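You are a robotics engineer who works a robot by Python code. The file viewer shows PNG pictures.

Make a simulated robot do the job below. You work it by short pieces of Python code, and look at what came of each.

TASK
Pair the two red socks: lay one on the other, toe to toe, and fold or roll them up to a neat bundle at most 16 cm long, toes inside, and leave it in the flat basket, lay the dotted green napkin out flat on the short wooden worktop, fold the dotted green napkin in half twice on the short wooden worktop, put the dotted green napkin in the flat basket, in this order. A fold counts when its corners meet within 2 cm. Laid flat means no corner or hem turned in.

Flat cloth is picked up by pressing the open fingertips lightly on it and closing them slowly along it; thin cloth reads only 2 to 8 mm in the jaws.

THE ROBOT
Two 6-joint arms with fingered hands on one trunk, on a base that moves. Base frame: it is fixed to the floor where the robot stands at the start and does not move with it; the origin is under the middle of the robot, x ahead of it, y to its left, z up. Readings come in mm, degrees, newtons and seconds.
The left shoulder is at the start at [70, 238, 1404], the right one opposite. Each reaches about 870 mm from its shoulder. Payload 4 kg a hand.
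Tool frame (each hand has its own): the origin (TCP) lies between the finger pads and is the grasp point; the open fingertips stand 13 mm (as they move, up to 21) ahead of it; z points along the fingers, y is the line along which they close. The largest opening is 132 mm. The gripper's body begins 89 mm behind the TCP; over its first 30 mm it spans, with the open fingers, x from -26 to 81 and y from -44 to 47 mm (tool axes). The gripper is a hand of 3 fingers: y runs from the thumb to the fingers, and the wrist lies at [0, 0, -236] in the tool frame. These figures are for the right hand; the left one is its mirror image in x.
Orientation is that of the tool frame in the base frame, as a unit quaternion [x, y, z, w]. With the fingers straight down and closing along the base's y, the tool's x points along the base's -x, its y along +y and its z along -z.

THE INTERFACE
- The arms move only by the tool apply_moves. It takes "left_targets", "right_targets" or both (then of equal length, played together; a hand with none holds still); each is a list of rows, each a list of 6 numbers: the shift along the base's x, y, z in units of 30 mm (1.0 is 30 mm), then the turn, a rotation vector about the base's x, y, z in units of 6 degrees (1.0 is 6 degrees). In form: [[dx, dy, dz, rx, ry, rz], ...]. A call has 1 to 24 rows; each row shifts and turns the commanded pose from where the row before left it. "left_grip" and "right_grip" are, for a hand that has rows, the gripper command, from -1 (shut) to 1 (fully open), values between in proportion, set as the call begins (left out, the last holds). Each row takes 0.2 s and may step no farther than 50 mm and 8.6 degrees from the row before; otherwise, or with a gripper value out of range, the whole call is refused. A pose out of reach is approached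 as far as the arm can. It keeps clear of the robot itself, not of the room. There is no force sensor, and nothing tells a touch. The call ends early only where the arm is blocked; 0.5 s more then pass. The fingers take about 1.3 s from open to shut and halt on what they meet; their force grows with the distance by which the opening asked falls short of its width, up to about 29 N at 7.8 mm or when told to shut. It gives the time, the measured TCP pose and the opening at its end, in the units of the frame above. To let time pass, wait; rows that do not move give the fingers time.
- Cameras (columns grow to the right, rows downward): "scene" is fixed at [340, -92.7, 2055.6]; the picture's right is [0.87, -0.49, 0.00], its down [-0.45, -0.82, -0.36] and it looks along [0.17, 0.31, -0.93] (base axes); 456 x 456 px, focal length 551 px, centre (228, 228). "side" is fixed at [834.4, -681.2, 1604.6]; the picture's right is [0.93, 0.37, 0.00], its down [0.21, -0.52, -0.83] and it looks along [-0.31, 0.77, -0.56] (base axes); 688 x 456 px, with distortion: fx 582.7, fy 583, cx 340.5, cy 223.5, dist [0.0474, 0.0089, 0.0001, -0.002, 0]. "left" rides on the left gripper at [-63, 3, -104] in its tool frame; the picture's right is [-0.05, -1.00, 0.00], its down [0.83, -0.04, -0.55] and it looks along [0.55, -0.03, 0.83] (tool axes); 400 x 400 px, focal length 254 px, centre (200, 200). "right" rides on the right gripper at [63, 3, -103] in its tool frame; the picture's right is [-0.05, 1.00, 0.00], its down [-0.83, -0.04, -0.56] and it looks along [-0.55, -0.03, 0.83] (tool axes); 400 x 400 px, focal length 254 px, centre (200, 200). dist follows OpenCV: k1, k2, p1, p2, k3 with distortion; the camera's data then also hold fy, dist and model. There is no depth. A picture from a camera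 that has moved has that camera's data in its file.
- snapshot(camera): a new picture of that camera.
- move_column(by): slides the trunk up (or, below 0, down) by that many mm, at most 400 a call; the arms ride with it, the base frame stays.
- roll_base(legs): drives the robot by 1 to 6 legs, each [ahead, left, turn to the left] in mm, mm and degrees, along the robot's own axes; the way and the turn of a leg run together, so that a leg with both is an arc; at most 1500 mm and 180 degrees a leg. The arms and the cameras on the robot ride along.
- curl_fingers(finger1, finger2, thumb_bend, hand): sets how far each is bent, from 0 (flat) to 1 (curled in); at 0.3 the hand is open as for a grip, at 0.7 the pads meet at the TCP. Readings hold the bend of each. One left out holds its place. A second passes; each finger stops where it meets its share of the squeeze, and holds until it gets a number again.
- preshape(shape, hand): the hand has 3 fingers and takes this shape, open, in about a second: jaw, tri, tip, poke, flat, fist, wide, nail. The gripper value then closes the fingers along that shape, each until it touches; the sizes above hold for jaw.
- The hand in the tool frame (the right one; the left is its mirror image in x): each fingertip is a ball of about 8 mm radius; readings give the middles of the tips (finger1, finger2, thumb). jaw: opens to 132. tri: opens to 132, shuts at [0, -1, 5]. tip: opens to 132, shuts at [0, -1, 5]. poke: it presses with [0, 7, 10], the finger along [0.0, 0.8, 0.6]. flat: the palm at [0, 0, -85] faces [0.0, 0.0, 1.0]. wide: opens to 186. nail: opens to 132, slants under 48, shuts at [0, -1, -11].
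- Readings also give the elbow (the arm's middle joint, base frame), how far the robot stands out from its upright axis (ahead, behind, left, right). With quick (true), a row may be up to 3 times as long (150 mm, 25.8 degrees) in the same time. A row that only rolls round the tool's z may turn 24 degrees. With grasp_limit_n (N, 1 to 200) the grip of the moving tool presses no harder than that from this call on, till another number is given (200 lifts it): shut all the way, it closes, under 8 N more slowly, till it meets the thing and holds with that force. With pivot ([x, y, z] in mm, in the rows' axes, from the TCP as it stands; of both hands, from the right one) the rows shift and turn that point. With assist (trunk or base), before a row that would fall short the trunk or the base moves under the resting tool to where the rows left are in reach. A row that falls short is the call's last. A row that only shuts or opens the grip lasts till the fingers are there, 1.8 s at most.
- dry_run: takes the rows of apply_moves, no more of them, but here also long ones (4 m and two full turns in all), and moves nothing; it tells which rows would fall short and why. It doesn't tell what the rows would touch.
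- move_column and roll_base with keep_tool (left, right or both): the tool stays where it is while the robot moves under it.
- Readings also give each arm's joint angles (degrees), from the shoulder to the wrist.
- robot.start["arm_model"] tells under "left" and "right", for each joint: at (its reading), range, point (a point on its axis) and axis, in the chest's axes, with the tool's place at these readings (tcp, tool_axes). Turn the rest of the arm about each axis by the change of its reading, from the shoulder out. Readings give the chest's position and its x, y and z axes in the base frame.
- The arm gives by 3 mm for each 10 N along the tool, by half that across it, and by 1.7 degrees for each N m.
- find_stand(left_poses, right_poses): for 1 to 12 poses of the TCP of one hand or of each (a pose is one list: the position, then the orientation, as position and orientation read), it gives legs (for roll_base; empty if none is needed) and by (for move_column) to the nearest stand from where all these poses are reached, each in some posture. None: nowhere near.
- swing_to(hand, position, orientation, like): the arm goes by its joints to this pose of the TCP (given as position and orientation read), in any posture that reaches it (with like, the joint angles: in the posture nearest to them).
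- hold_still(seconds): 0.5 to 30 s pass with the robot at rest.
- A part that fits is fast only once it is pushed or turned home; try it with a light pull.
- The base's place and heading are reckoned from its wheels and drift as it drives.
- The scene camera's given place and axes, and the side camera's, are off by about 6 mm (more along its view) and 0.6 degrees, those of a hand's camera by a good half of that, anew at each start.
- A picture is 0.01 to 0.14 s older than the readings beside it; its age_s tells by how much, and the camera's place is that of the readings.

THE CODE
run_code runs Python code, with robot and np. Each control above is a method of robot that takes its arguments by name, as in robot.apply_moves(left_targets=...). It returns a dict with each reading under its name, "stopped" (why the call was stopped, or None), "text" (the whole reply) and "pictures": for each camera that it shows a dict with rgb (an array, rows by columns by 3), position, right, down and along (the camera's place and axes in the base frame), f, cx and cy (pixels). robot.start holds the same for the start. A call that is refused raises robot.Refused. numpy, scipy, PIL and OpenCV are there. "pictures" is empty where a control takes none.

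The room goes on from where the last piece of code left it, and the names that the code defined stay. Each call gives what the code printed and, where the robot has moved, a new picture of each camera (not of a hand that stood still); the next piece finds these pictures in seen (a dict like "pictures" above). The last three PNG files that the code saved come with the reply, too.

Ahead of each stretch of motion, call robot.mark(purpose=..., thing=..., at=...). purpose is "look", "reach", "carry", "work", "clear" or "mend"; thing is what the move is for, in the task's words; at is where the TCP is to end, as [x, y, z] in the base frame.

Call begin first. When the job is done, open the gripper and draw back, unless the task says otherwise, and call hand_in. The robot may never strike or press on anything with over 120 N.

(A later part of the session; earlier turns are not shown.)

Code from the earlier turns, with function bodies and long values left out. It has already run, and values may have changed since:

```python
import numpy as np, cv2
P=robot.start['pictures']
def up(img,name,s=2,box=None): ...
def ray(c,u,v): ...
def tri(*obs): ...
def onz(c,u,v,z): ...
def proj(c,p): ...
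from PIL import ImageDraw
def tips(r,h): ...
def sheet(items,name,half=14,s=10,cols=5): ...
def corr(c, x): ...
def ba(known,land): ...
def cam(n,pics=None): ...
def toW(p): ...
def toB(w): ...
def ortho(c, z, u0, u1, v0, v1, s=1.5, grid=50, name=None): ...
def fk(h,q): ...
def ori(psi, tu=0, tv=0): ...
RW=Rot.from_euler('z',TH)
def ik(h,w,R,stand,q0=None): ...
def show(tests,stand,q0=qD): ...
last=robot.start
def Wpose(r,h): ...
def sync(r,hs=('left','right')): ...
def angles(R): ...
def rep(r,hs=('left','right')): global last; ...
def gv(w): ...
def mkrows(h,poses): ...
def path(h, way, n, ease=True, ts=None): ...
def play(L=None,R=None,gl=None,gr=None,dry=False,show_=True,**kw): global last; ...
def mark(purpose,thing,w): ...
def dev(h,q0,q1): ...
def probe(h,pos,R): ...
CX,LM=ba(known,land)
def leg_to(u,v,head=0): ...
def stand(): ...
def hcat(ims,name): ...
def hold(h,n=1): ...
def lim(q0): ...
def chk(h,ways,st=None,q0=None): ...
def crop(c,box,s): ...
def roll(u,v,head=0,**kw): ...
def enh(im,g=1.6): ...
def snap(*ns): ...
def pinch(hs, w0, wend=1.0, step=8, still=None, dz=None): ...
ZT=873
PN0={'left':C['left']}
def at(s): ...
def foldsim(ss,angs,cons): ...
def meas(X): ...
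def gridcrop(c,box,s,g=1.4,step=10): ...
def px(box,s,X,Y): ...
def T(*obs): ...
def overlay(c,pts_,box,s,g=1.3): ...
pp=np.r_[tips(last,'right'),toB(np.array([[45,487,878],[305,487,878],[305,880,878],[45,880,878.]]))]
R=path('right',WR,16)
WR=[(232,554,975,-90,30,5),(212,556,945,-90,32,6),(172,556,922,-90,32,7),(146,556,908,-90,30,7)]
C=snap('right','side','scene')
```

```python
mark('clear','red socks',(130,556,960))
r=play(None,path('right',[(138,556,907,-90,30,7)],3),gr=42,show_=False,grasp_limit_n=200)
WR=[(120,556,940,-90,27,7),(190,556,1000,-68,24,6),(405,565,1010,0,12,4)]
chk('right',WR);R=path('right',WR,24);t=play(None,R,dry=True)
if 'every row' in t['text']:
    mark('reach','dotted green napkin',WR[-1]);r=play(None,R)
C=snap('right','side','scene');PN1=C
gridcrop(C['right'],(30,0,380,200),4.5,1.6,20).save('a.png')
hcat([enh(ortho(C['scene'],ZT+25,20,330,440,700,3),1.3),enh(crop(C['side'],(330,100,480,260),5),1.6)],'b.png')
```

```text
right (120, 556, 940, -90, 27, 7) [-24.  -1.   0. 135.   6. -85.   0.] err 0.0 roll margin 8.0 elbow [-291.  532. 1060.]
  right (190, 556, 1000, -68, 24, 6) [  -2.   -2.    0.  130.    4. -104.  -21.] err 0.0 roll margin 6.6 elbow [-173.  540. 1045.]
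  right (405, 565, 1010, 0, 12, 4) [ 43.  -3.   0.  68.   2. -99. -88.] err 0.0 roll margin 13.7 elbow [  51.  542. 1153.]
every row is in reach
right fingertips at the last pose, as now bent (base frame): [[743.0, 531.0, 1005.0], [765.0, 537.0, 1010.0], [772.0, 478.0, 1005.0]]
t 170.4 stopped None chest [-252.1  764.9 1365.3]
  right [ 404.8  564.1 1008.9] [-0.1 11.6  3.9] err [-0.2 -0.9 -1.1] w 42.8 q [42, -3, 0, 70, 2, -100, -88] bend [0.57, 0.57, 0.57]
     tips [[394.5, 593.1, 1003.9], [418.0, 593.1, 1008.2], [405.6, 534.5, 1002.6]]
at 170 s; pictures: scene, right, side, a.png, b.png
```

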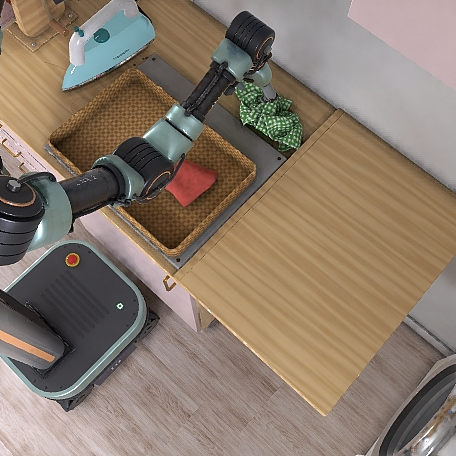

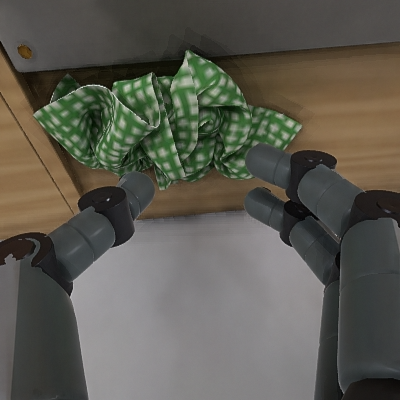

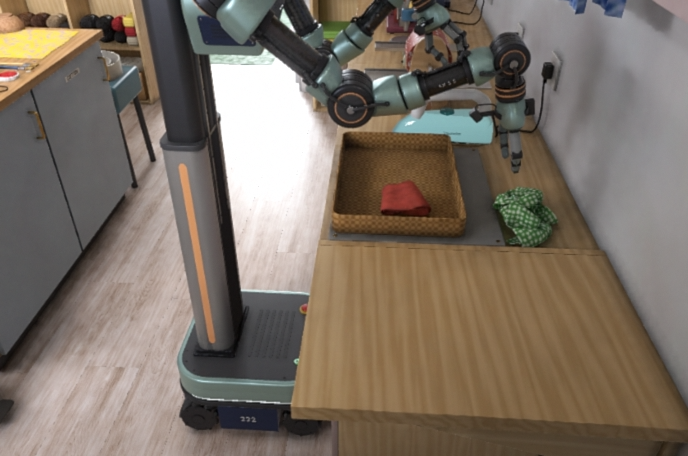

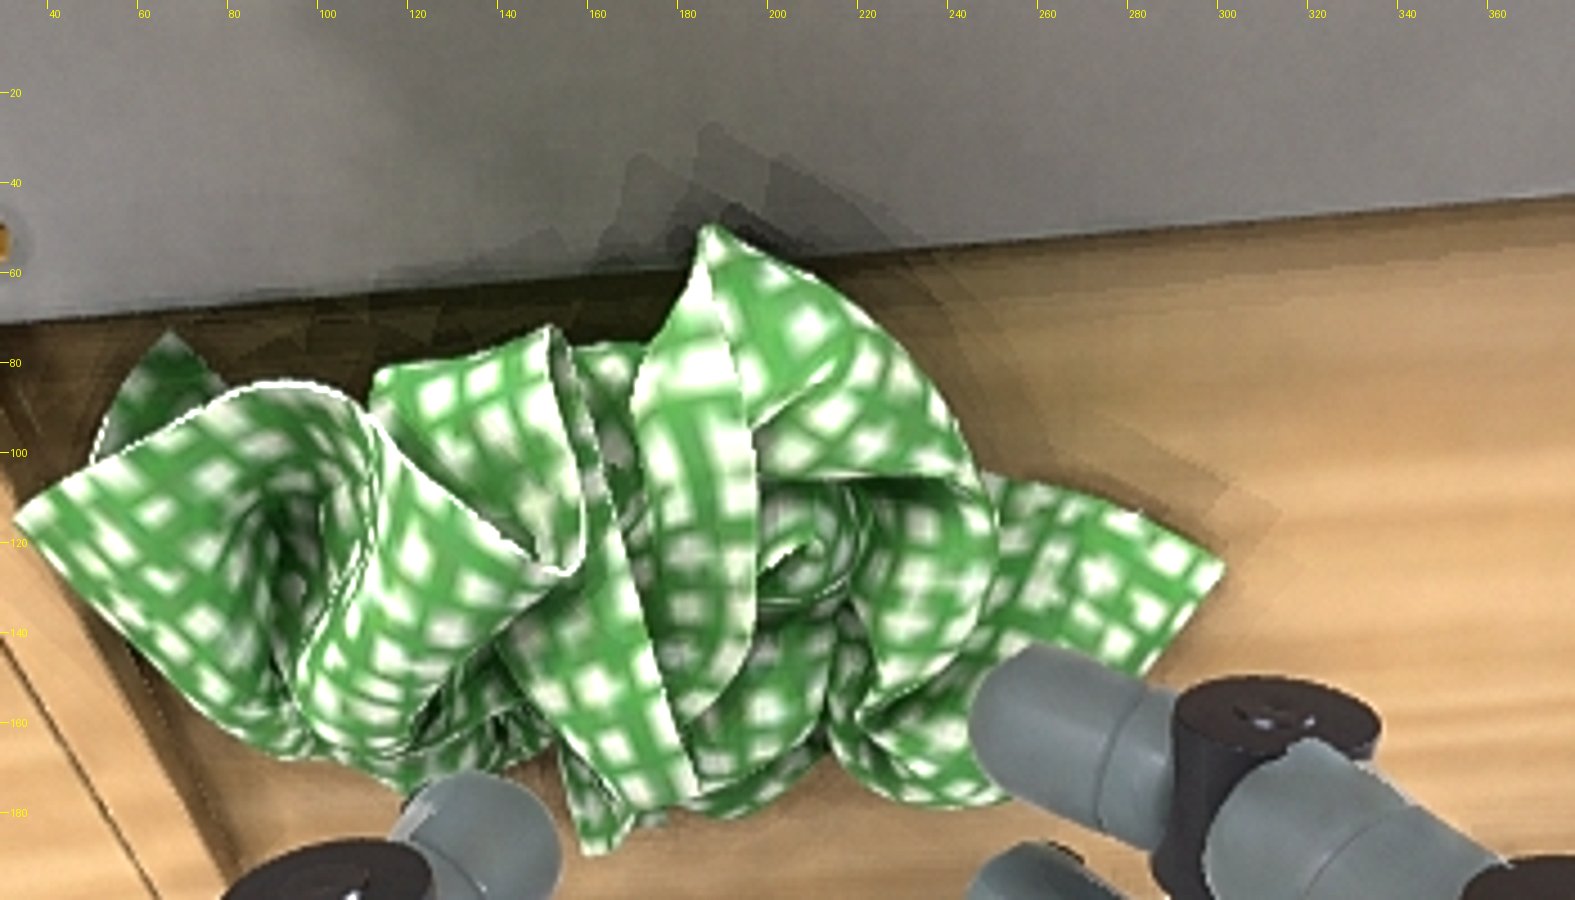

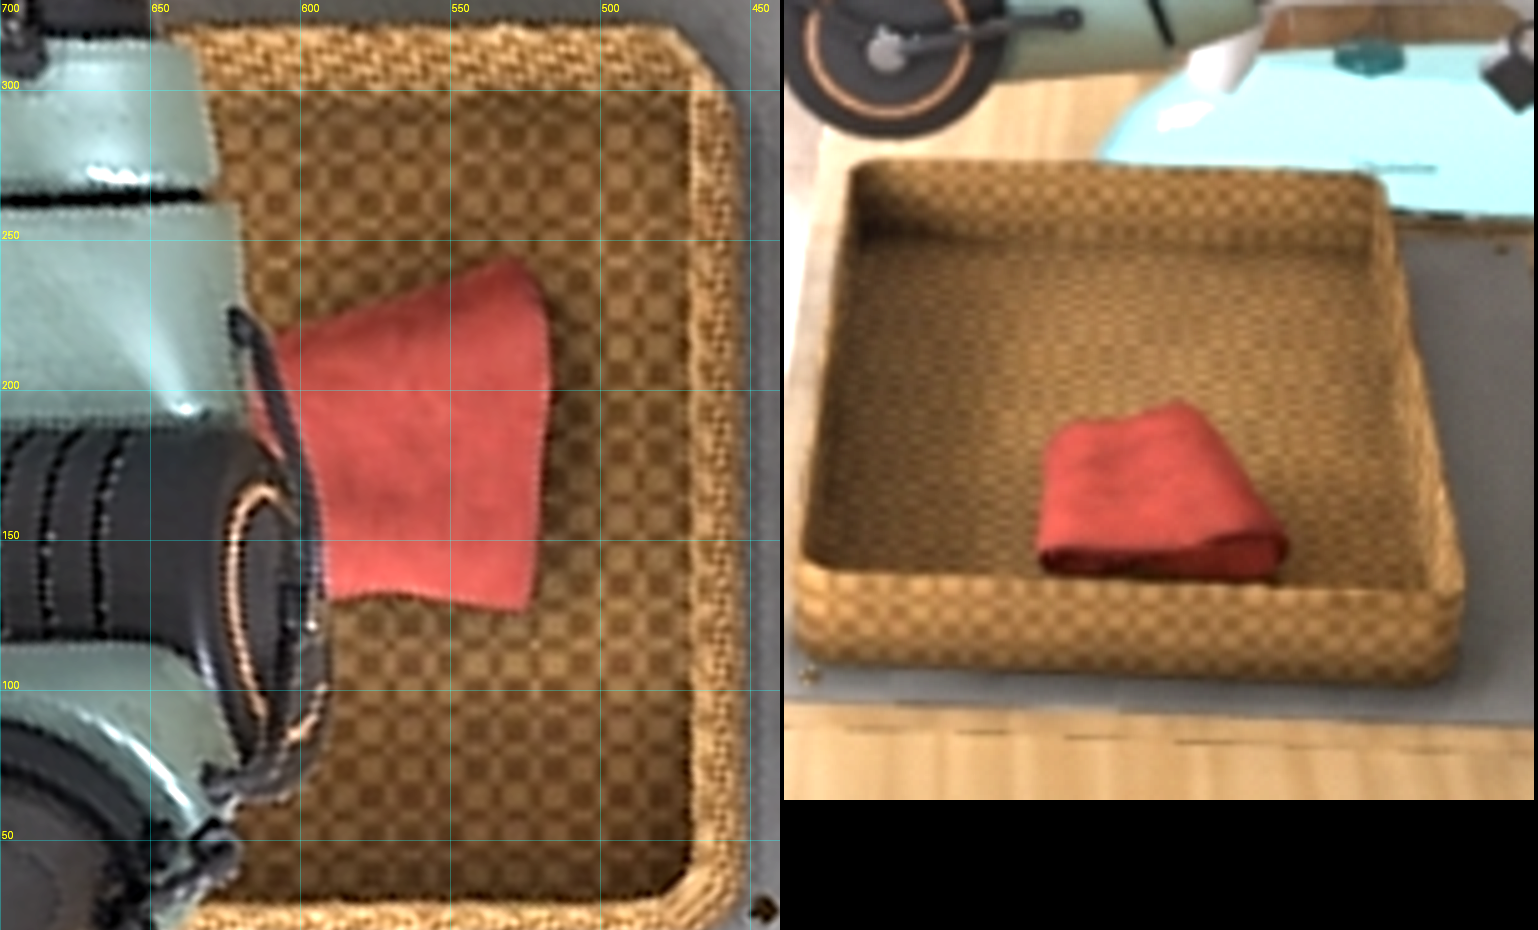

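```python
Rn=PN1['right'];Ln=PN0['left'];S0,D0=cam('scene',P),cam('side',P)
print('screw',toW(onz(Rn,24.5,52,873)),toW(LM['s1']))
bs=(215,60);bd=(475,165)
def ps(X,Y): return bs[0]+X/8-.5,bs[1]+Y/8-.5
def pd(X,Y): return bd[0]+(X-880)/8.8-.5,bd[1]+Y/8.8-.5
for k,ob in {'C1':[(Rn,301,125),(Ln,223,149),(S0,*ps(135,192))],'C2':[(Rn,33,114),(S0,*ps(655,715)),(D0,*pd(1295,722))],'C3':[(Rn,66,73),(Ln,17,72),(S0,*ps(508,722)),(D0,*pd(1150,672))],
 'tip':[(Rn,187,50),(Ln,107,71),(S0,*ps(228,522)),(D0,*pd(1038,350))],'far':[(Rn,161,189),(S0,*ps(612,328)),(D0,*pd(1608,490))],'top':[(Rn,184,176),(S0,*ps(440,292))],'hem':[(Rn,151,73),(Ln,78,85),(S0,*ps(330,545))]}.items():
    print(k,T(*ob))
hcat([gridcrop(Rn,(230,80,320,170),8,1.7,10),gridcrop(Rn,(20,60,130,180),6,1.9,10)],'a.png')
```

```text
screw [378.3 445.  873. ] [382.3 453.9 873.4]
C1 (array([460.7, 680.3, 875. ]), [1.4, 2.9, 2.5])
C2 (array([426.7, 432.3, 878.6]), [3.3, 4.7, 2.9])
C3 (array([400.4, 469.4, 863. ]), [4.5, 4.1, 4.4, 1.9])
tip (array([382.7, 571.5, 889.9]), [3.6, 4.4, 2.6, 3.4])
far (array([522.3, 529.6, 884. ]), [3.0, 4.4, 2.5])
top (array([458.9, 557.6, 944.2]), [2.5, 2.5])
hem (array([395.6, 542.6, 890.4]), [3.6, 4.0, 4.4])
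at 170 s; pictures: a.png
```

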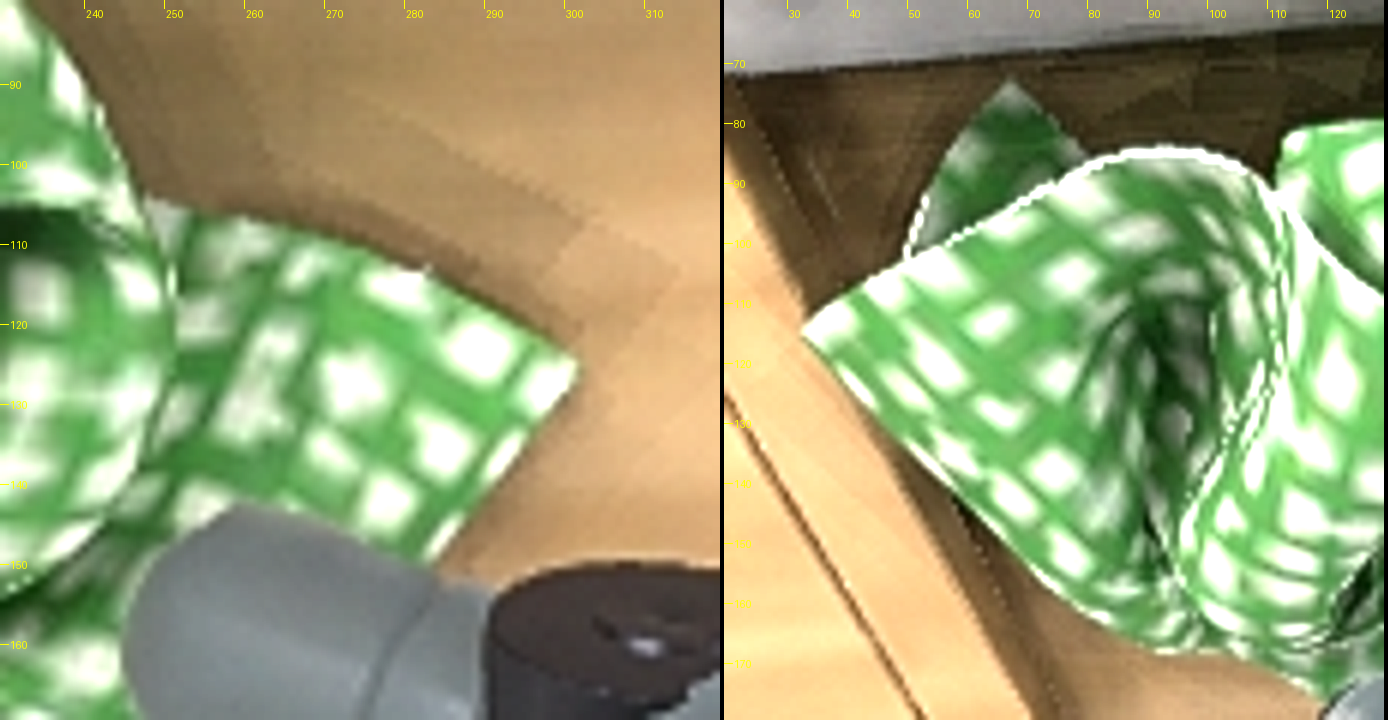

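```python
WR=[(412,490,1000,-28,18,8),(420,436,955,-55,24,10)]
chk('right',WR+[(435,447,890,-55,24,12)]);R=path('right',WR,14);t=play(None,R,dry=True)
if 'every row' in t['text']:
    mark('reach','dotted green napkin',(435,447,890));r=play(None,R,gr=44)
C=snap('right','side','scene');PN2=C
gridcrop(C['right'],(80,0,380,220),4.5,1.6,20).save('a.png')
```

```text
right (412, 490, 1000, -28, 18, 8) [ 39.   9.   0.  71.  16. -93. -63.] err 0.0 roll margin 24.0 elbow [  34.  478. 1140.]
  right (420, 436, 955, -55, 24, 10) [ 35.  16.   0.  66.  26. -79. -41.] err 0.0 roll margin 29.9 elbow [  13.  439. 1131.]
  right (435, 447, 890, -55, 24, 12) [ 39.  13.   0.  48.  27. -66. -48.] err 0.0 roll margin 28.4 elbow [  30.  453. 1142.]
every row is in reach
right fingertips at the last pose, as now bent (base frame): [[823.0, 417.0, 962.0], [842.0, 403.0, 965.0], [801.0, 367.0, 939.0]]
t 173.7 stopped None chest [-252.3  763.7 1364.5]
  right [420.6 434.  956.3] [-54.8  24.   10.1] err [ 0.6 -2.   1.3] w 44.3 q [34, 16, 0, 68, 26, -80, -41] bend [0.57, 0.57, 0.57]
     tips [[437.9, 460.5, 964.1], [451.8, 441.4, 965.8], [400.4, 418.2, 938.8]]
at 174 s; pictures: scene, right, side, a.png
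```

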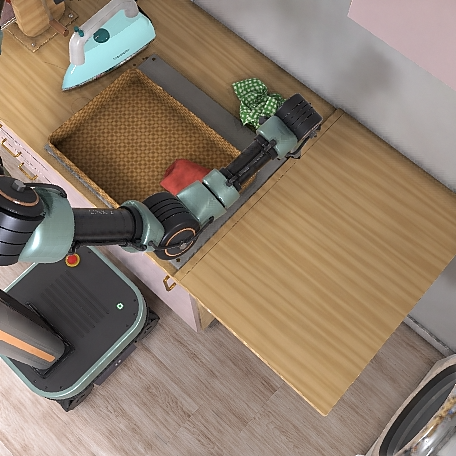

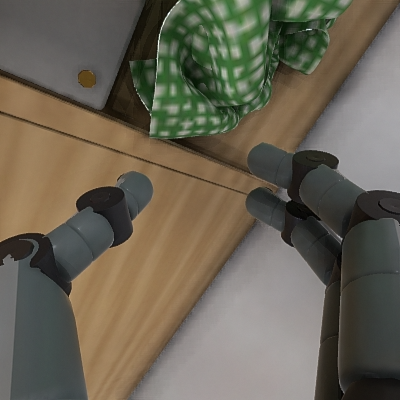

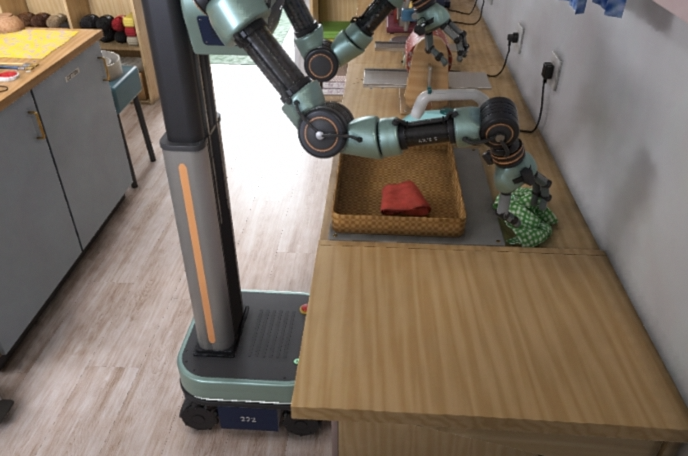

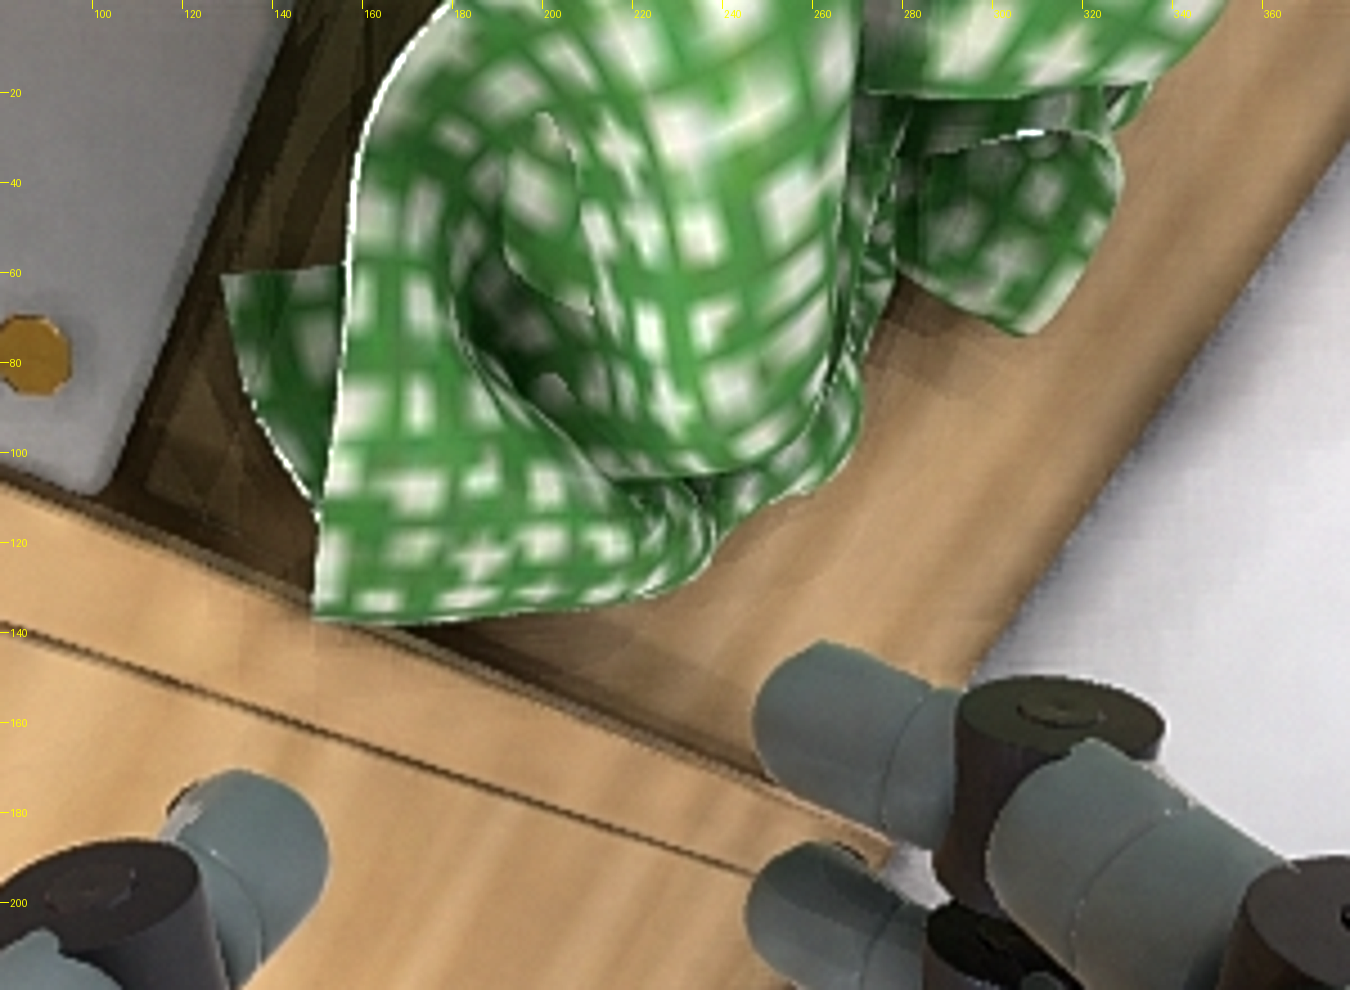

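```python
R1,R2=PN1['right'],PN2['right']
print('C2',T((R1,32.5,114.3),(R2,149,137)),'C3',T((R1,66.5,73),(R2,128.7,60.5)),'screw',T((R1,24.5,52),(R2,86.5,78.3)))
def match(c1,p1,c2,poly2):
    poly2=np.array(poly2,float);best=None
    for a,b in zip(poly2[:-1],poly2[1:]):
        for t in np.linspace(0,1,20):
            q=a+(b-a)*t;p,e=tri((c1,*p1),(c2,*q))
            if best is None or sum(e)<best[0]: best=(sum(e),toW(p),q)
    return best
near=[(149,137),(151,100),(156,65),(159,30),(167,12),(179,0)];far=[(149,137),(180,137),(220,132),(235,125)]
for p1 in [(45,106),(60,97),(80,87),(95,84)]: print('near hem',match(R1,p1,R2,near))
for p1 in [(45,129),(58,143),(75,159)]: print('far hem',match(R1,p1,R2,far))
print('edge',toW(onz(R2,149,131,873)),toW(onz(R2,100,113,873)))
```

```text
C2 (array([428.1, 424.3, 870.1]), [0.6, 0.6]) C3 (array([398.4, 464.1, 859.6]), [1.3, 1.3]) screw (array([377. , 444.1, 871.5]), [1.6, 1.6])
near hem (0.2, array([424.6, 435.7, 864.8]), array([149.9, 119.5]))
near hem (0.0, array([415. , 455.1, 870.9]), array([152.3,  90.8]))
near hem (0.0, array([407. , 476.1, 873.7]), array([156.9,  53.9]))
near hem (0.0, array([415.8, 480.4, 845.9]), array([157.4,  48.4]))
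far hem (0.2, array([439.6, 433. , 878.9]), array([171.8, 137. ]))
far hem (0.2, array([451.1, 441.5, 885.3]), array([192.6, 135.4]))
far hem (0.2, array([465.3, 453.7, 893.4]), array([220., 132.]))
edge [424.1 429.3 873. ] [388.9 427.9 873. ]
at 174 s; pictures: none, as the robot has not moved
```

```python
DR=np.array([-5.,-9.5,0])
def fix(c,n):
    c=corr(c,CX[n])
    if n in('scene','side'): c['position']=c['position']+RW.apply(DR)
    return c
def cam(n,pics=None): return fix((pics or seen)[n],n)
def snap(*ns): return {n:fix(robot.snapshot(camera=n)['pictures'][n],n) for n in ns}
S0,D0=cam('scene',P),cam('side',P)
print('C2',T((R1,32.5,114.3),(R2,149,137),(S0,*ps(655,715)),(D0,*pd(1295,722))))
for p in [(1280,680),(1260,635),(1240,600),(1215,568),(1170,545),(1130,470)]:
    print(p,match(D0,pd(*p),R2,near),match(D0,pd(*p),R1,[(32.5,114.3),(60,97),(80,87),(95,84),(108,89),(115,98),(150,126)])[:2])
```

```text
C2 (array([425.6, 426.7, 874.1]), [1.1, 1.3, 1.9, 1.9])
(1280, 680) (0.2, array([420.4, 431.2, 881.4]), array([149.3, 131.2])) (0.2, array([421.8, 436.6, 877.6]))
(1260, 635) (0.2, array([414.9, 435.9, 891.1]), array([149.5, 127.3])) (0.2, array([417.1, 444. , 885.4]))
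(1240, 600) (0.2, array([410.3, 441.7, 897.1]), array([149.9, 119.5])) (0.2, array([412.8, 451.2, 890.5]))
(1215, 568) (0.2, array([405.5, 450.6, 900.1]), array([150.8, 103.9])) (0.2, array([408.1, 460. , 893.7]))
(1170, 545) (0.0, array([401. , 477.3, 888.4]), array([157.3,  50.3])) (0.0, array([402.8, 483.9, 883.9]))
(1130, 470) (1.8, array([391. , 485.5, 905. ]), array([159.8,  28.1])) (3.6, array([394.8, 497.1, 897.8]))
at 174 s; pictures: none, as the robot has not moved
```

```python
WR=[(426,442,925,-80,25,12),(433,445,896,-88,25,12)]
chk('right',WR);R=path('right',WR,10);t=play(None,R,dry=True)
if 'every row' in t['text']:
    mark('reach','dotted green napkin',WR[-1]);r=play(None,R,gr=60)
C=snap('right','side')
hcat([enh(crop(C['right'],(0,0,400,400),2),1.4),enh(crop(C['side'],(460,160,580,280),6.6),1.6)],'a.png')
```

```text
right (426, 442, 925, -80, 25, 12) [ 35.  15.   0.  60.  28. -73. -19.] err 0.0 roll margin 29.2 elbow [  14.  442. 1130.]
  right (433, 445, 896, -88, 25, 12) [ 37.  14.   0.  52.  27. -67. -14.] err 0.0 roll margin 28.5 elbow [  23.  450. 1136.]
every row is in reach
right fingertips at the last pose, as now bent (base frame): [[848.0, 420.0, 907.0], [857.0, 398.0, 903.0], [800.0, 393.0, 880.0]]
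t 176.9 stopped None chest [-252.2  763.8 1364.5]
  right [431.6 445.5 898.2] [-88.1  25.   12.1] err [-1.4  0.5  2.2] w 59.5 q [36, 14, 0, 55, 28, -69, -13] bend [0.52, 0.52, 0.52]
     tips [[466.1, 457.9, 912.0], [468.6, 433.7, 907.5], [397.7, 446.4, 878.7]]
at 177 s; pictures: scene, right, side, a.png
```

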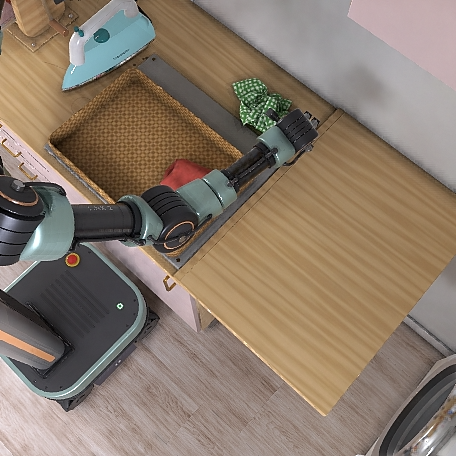

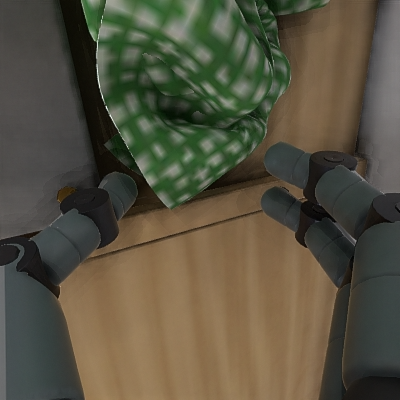

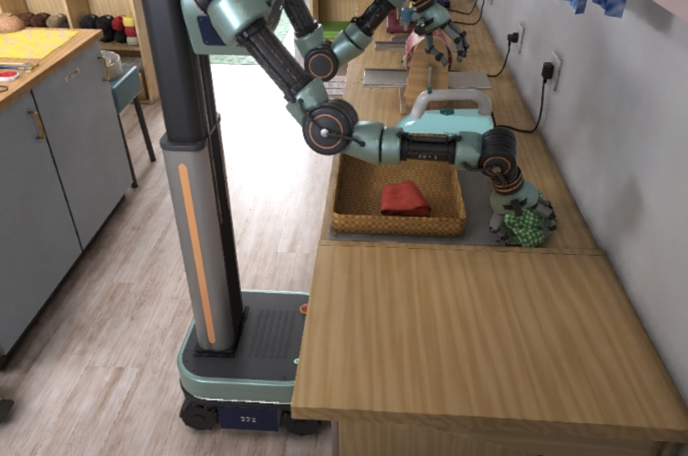

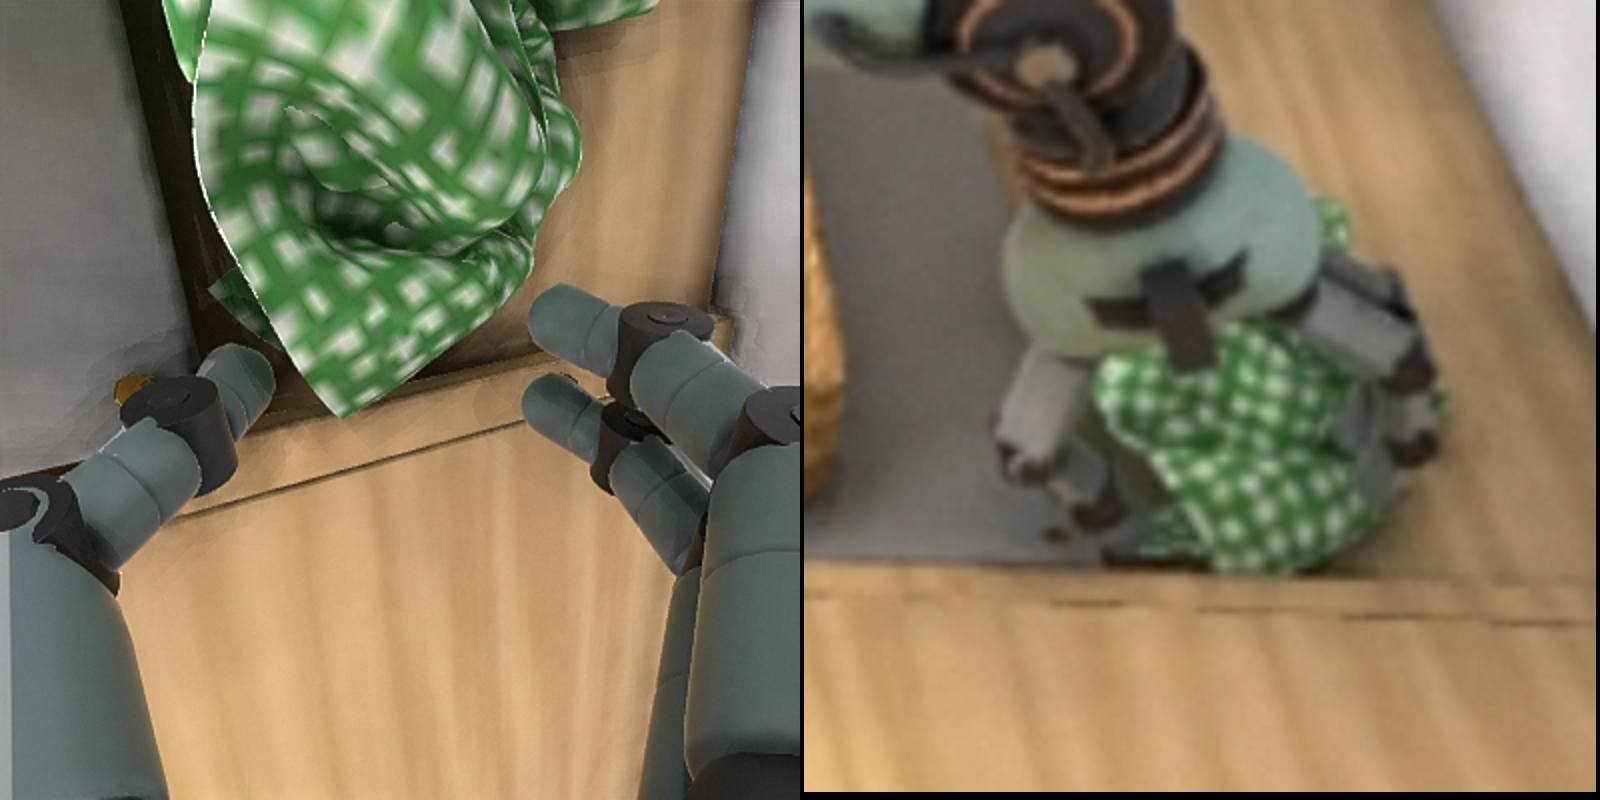

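```python
ims=[]
for wd,w in [(38,(434,446,887.5,-88,25,12)),(18,(436,446.5,884.5,-88,25,12))]:
    r=play(None,path('right',[w],2),gr=wd,show_=False);print(r['right_grip_width'],toW(tips(r,'right')).tolist())
C=snap('right');ims.append(enh(crop(C['right'],(80,60,320,300),3),1.4))
r=play(None,hold('right',2),gr=0,grasp_limit_n=14)
C=snap('right');ims.append(enh(crop(C['right'],(80,60,320,300),3),1.4));hcat(ims,'a.png')
```

```text
33.1 [[451.95055303229367, 456.7477739722792, 898.0611476410046], [453.74747300077945, 433.4255641005897, 892.6163698376658], [416.16195898571505, 444.6066789163519, 880.5191880294861]]
16.5 [[444.42773136700055, 457.62880164470647, 890.8038298480923], [443.7957837037296, 433.54984666653445, 887.2422895478771], [429.72667620174343, 444.4606031674929, 884.3310000270033]]
t 179.7 stopped None chest [-252.2  763.8 1364.5]
  right [435.6 445.2 886.6] [-88.1  25.   12.1] err [-0.4 -1.3  2.1] w 5.9 q [37, 14, 0, 51, 28, -66, -14] bend [0.71, 0.7, 0.71]
     tips [[442.2, 457.9, 889.5], [445.8, 434.3, 884.4], [431.9, 445.4, 884.0]]
at 180 s; pictures: scene, right, side, a.png
```

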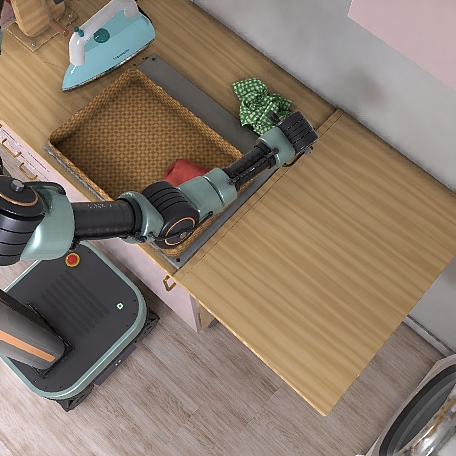

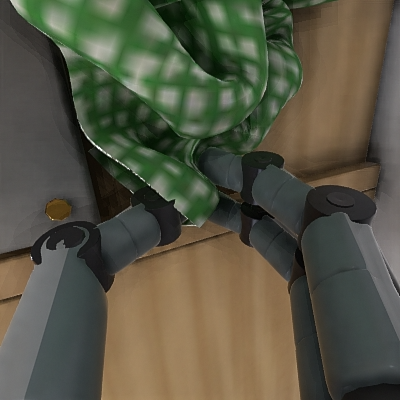

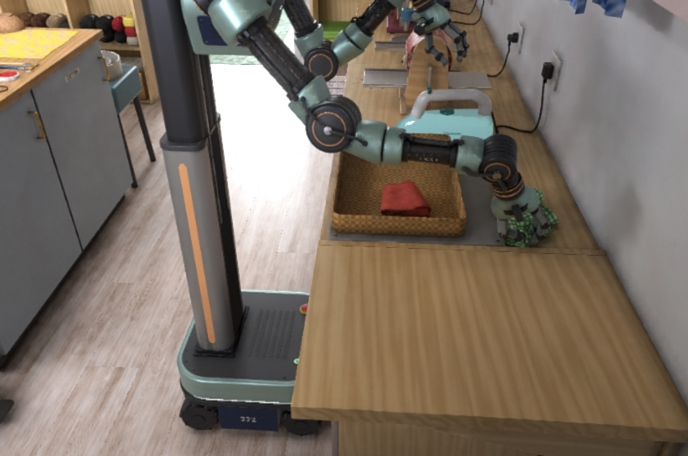

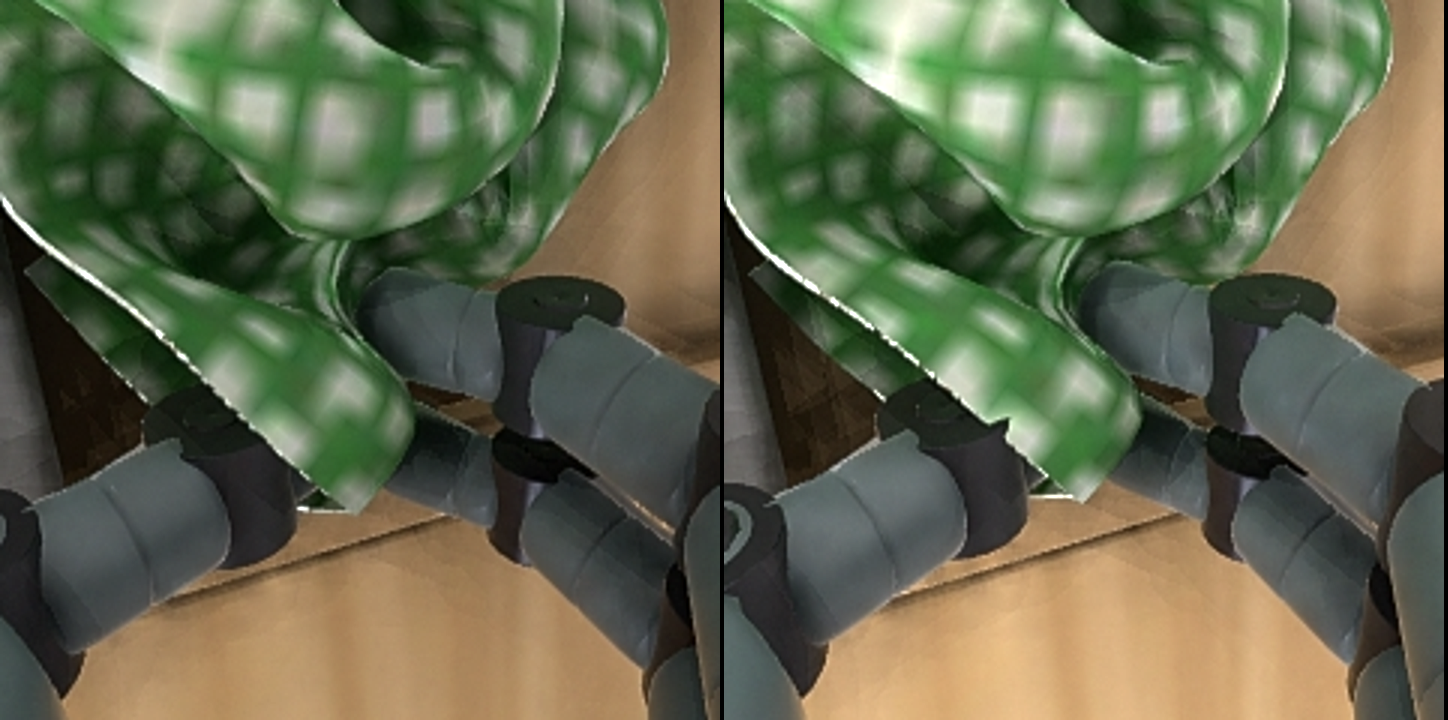

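```python
WR=[(430,440,950,-88,28,10),(400,400,1100,-90,42,5),(340,340,1290,-90,65,0)]
chk('right',WR);R=path('right',WR,20);t=play(None,R,dry=True)
if 'every row' in t['text']:
    mark('carry','dotted green napkin',WR[-1]);r=play(None,R)
```

```text
right (430, 440, 950, -88, 28, 10) [ 34.  15.   0.  66.  26. -74.  -9.] err 0.0 roll margin 29.1 elbow [   7.  441. 1125.]
  right (400, 400, 1100, -90, 42, 5) [ 26.  28.   0.  97.  32. -81.   5.] err 0.0 roll margin 39.5 elbow [ -37.  376. 1125.]
  right (340, 340, 1290, -90, 65, 0) [  4.  90.   0. 121.  48. -42.  50.] err 0.2 roll margin 99.0 elbow [-160.  206. 1367.]
right hand would fall short: row 20 (row 20: the arm can't take that pose from this posture; short by 6.0 mm and 1.0 degrees; the last pose is in reach with the trunk moved by -50.0 mm; with assist the robot looks for a place from which the rows are in reach)
right fingertips at the last pose, as now bent (base frame): [[770.0, 285.0, 1296.0], [778.0, 262.0, 1296.0], [767.0, 271.0, 1286.0]]
at 180 s; pictures: scene, side
```

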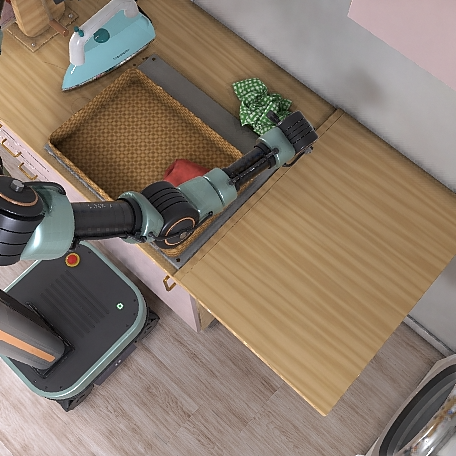

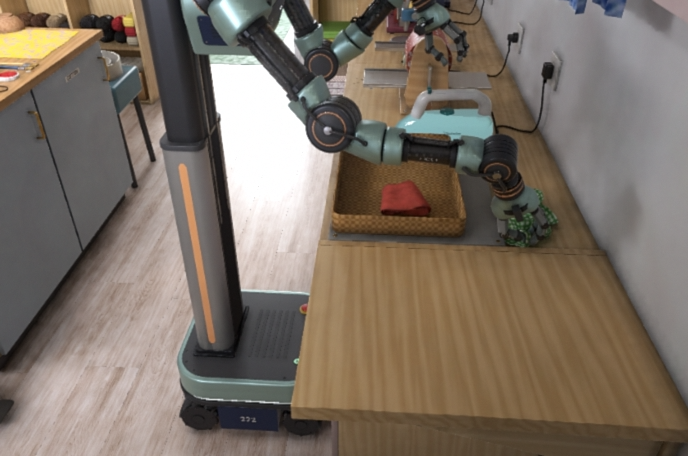

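```python
for uv in [(580,13),(620,17)]:
    for z in (1420,1380,1340,1300,1260,1220):
        p_=onz(D0,*uv,z);print(uv,toW(p_),proj(S0,p_)[0])
WR=[(430,440,950,-88,28,10),(405,425,1100,-90,42,0),(355,400,1280,-90,62,-14)]
chk('right',WR);R=path('right',WR,20);t=play(None,R,dry=True)
```

```text
(580, 13) [ 346.7  146.  1420. ] [468. 115.]
(580, 13) [ 397.1  304.1 1380. ] [388.7  47.7]
(580, 13) [ 447.4  462.3 1340. ] [324.3  -6.9]
(580, 13) [ 497.8  620.5 1300. ] [271.1 -52. ]
(580, 13) [ 548.2  778.7 1260. ] [226.4 -90. ]
(580, 13) [ 598.6  936.9 1220. ] [ 188.3 -122.3]
(620, 17) [ 386.9  128.4 1420. ] [494.9 104.1]
(620, 17) [ 445.9  282.9 1380. ] [418.7  36.5]
(620, 17) [ 504.8  437.3 1340. ] [357.  -18.2]
(620, 17) [ 563.8  591.8 1300. ] [306.  -63.4]
(620, 17) [ 622.8  746.2 1260. ] [ 263.1 -101.4]
(620, 17) [ 681.7  900.7 1220. ] [ 226.6 -133.8]
  right (430, 440, 950, -88, 28, 10) [ 34.  15.   0.  66.  26. -74.  -9.] err 0.0 roll margin 29.1 elbow [   7.  441. 1125.]
  right (405, 425, 1100, -90, 42, 0) [ 27.  20.   0.  99.  19. -84.   3.] err 0.0 roll margin 31.8 elbow [ -24.  418. 1111.]
  right (355, 400, 1280, -90, 62, -14) [ 29.  29.   0. 125.  12. -90.   9.] err 0.0 roll margin 41.2 elbow [ -28.  372. 1133.]
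every row is in reach
right fingertips at the last pose, as now bent (base frame): [[768.0, 347.0, 1283.0], [774.0, 324.0, 1288.0], [763.0, 332.0, 1276.0]]
at 180 s; pictures: scene, side
```

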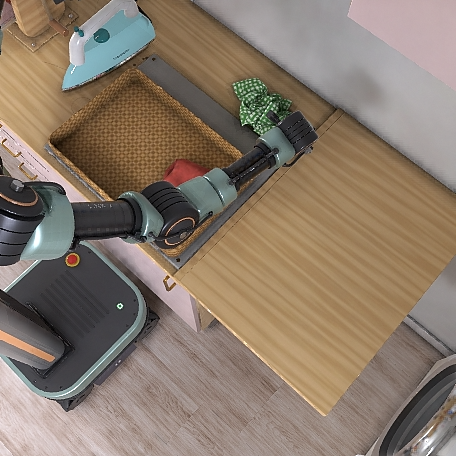

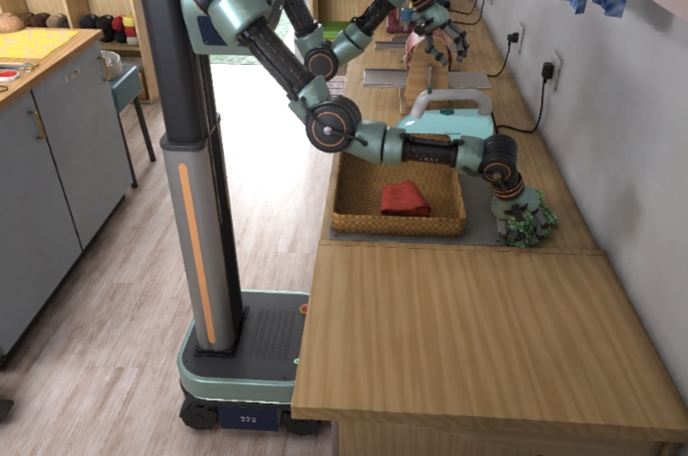

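```python
mark('carry','dotted green napkin',WR[-1]);r=play(None,R)
C=snap('right','side','scene')
hcat([enh(crop(C['scene'],(220,40,360,200),5),1.3),enh(crop(C['side'],(420,10,600,280),3),1.5)],'a.png')
```

```text
t 184.1 stopped None chest [-254.2  764.2 1365.6]
  right [ 355.3  398.7 1278.3] [-89.6  62.3 -13.6] err [ 0.3 -1.3 -1.7] w 1.2 q [28, 30, 0, 126, 14, -90, 10] bend [0.71, 0.7, 0.72]
     tips [[364.0, 410.3, 1279.5], [361.9, 387.1, 1284.7], [354.7, 397.7, 1272.9]]
at 184 s; pictures: scene, right, side, a.png
```

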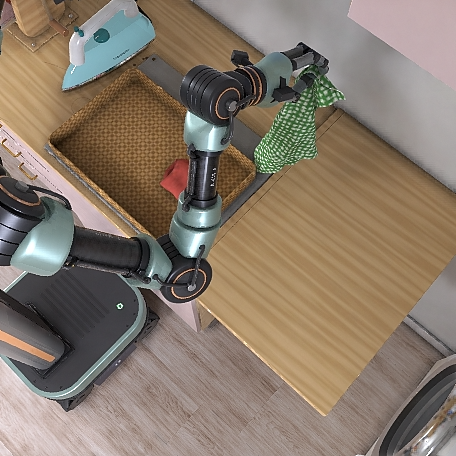

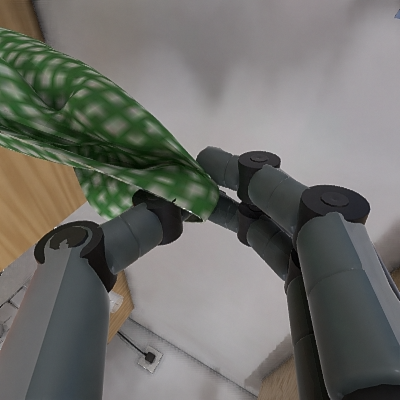

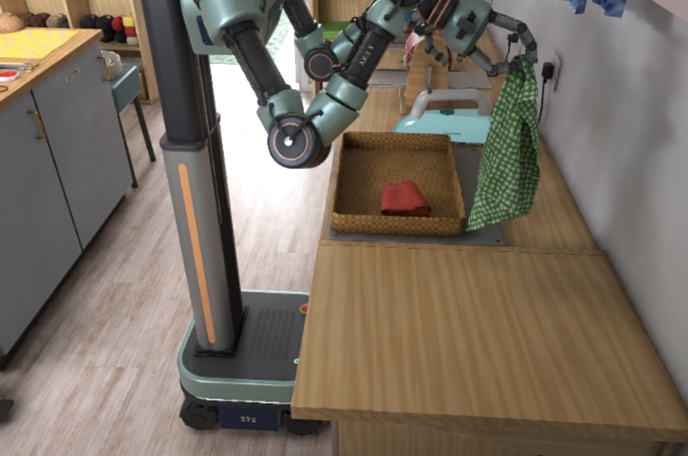

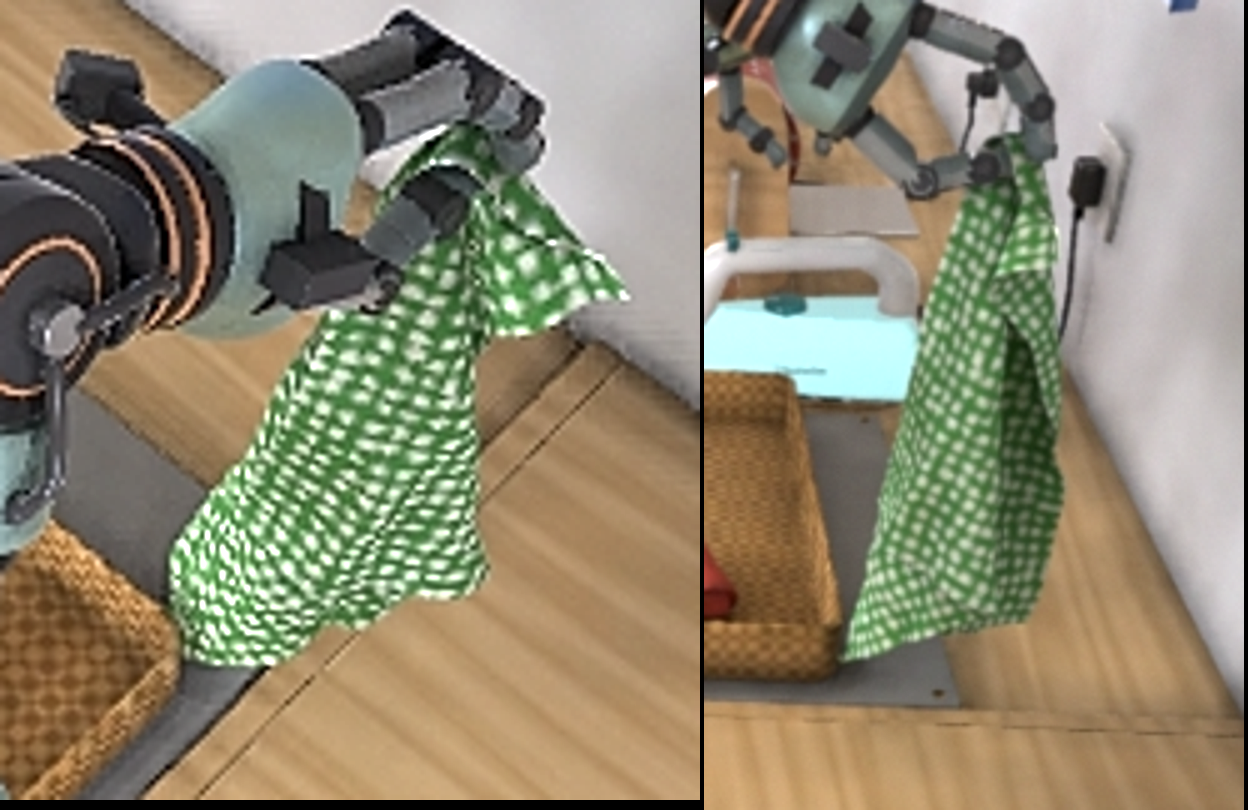

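```python
gridcrop(C['right'],(0,20,260,260),5,1.7,20).save('a.png')
hcat([gridcrop(C['scene'],(280,50,360,130),10,1.3),gridcrop(C['side'],(485,40,560,160),8,1.8)],'b.png')
print('flap tip',T((C['scene'],345.3,99),(C['side'],537.3,100.5)))
print('flap corner2',T((C['scene'],319,107),(C['side'],518,102)))
print('bottom',T((C['scene'],257,172.5),(C['side'],466,230)))
print('bottom2',T((C['scene'],317,157),(C['side'],528,217)))
```

```text
flap tip (array([ 372.8,  333.2, 1236.6]), [2.8, 2.8])
flap corner2 (array([ 345.5,  362.9, 1218.6]), [2.3, 2.3])
bottom (array([307.1, 452. , 891.4]), [1.9, 1.9])
bottom2 (array([393.4, 352.9, 990.1]), [9.8, 9.8])
at 184 s; pictures: a.png, b.png
```

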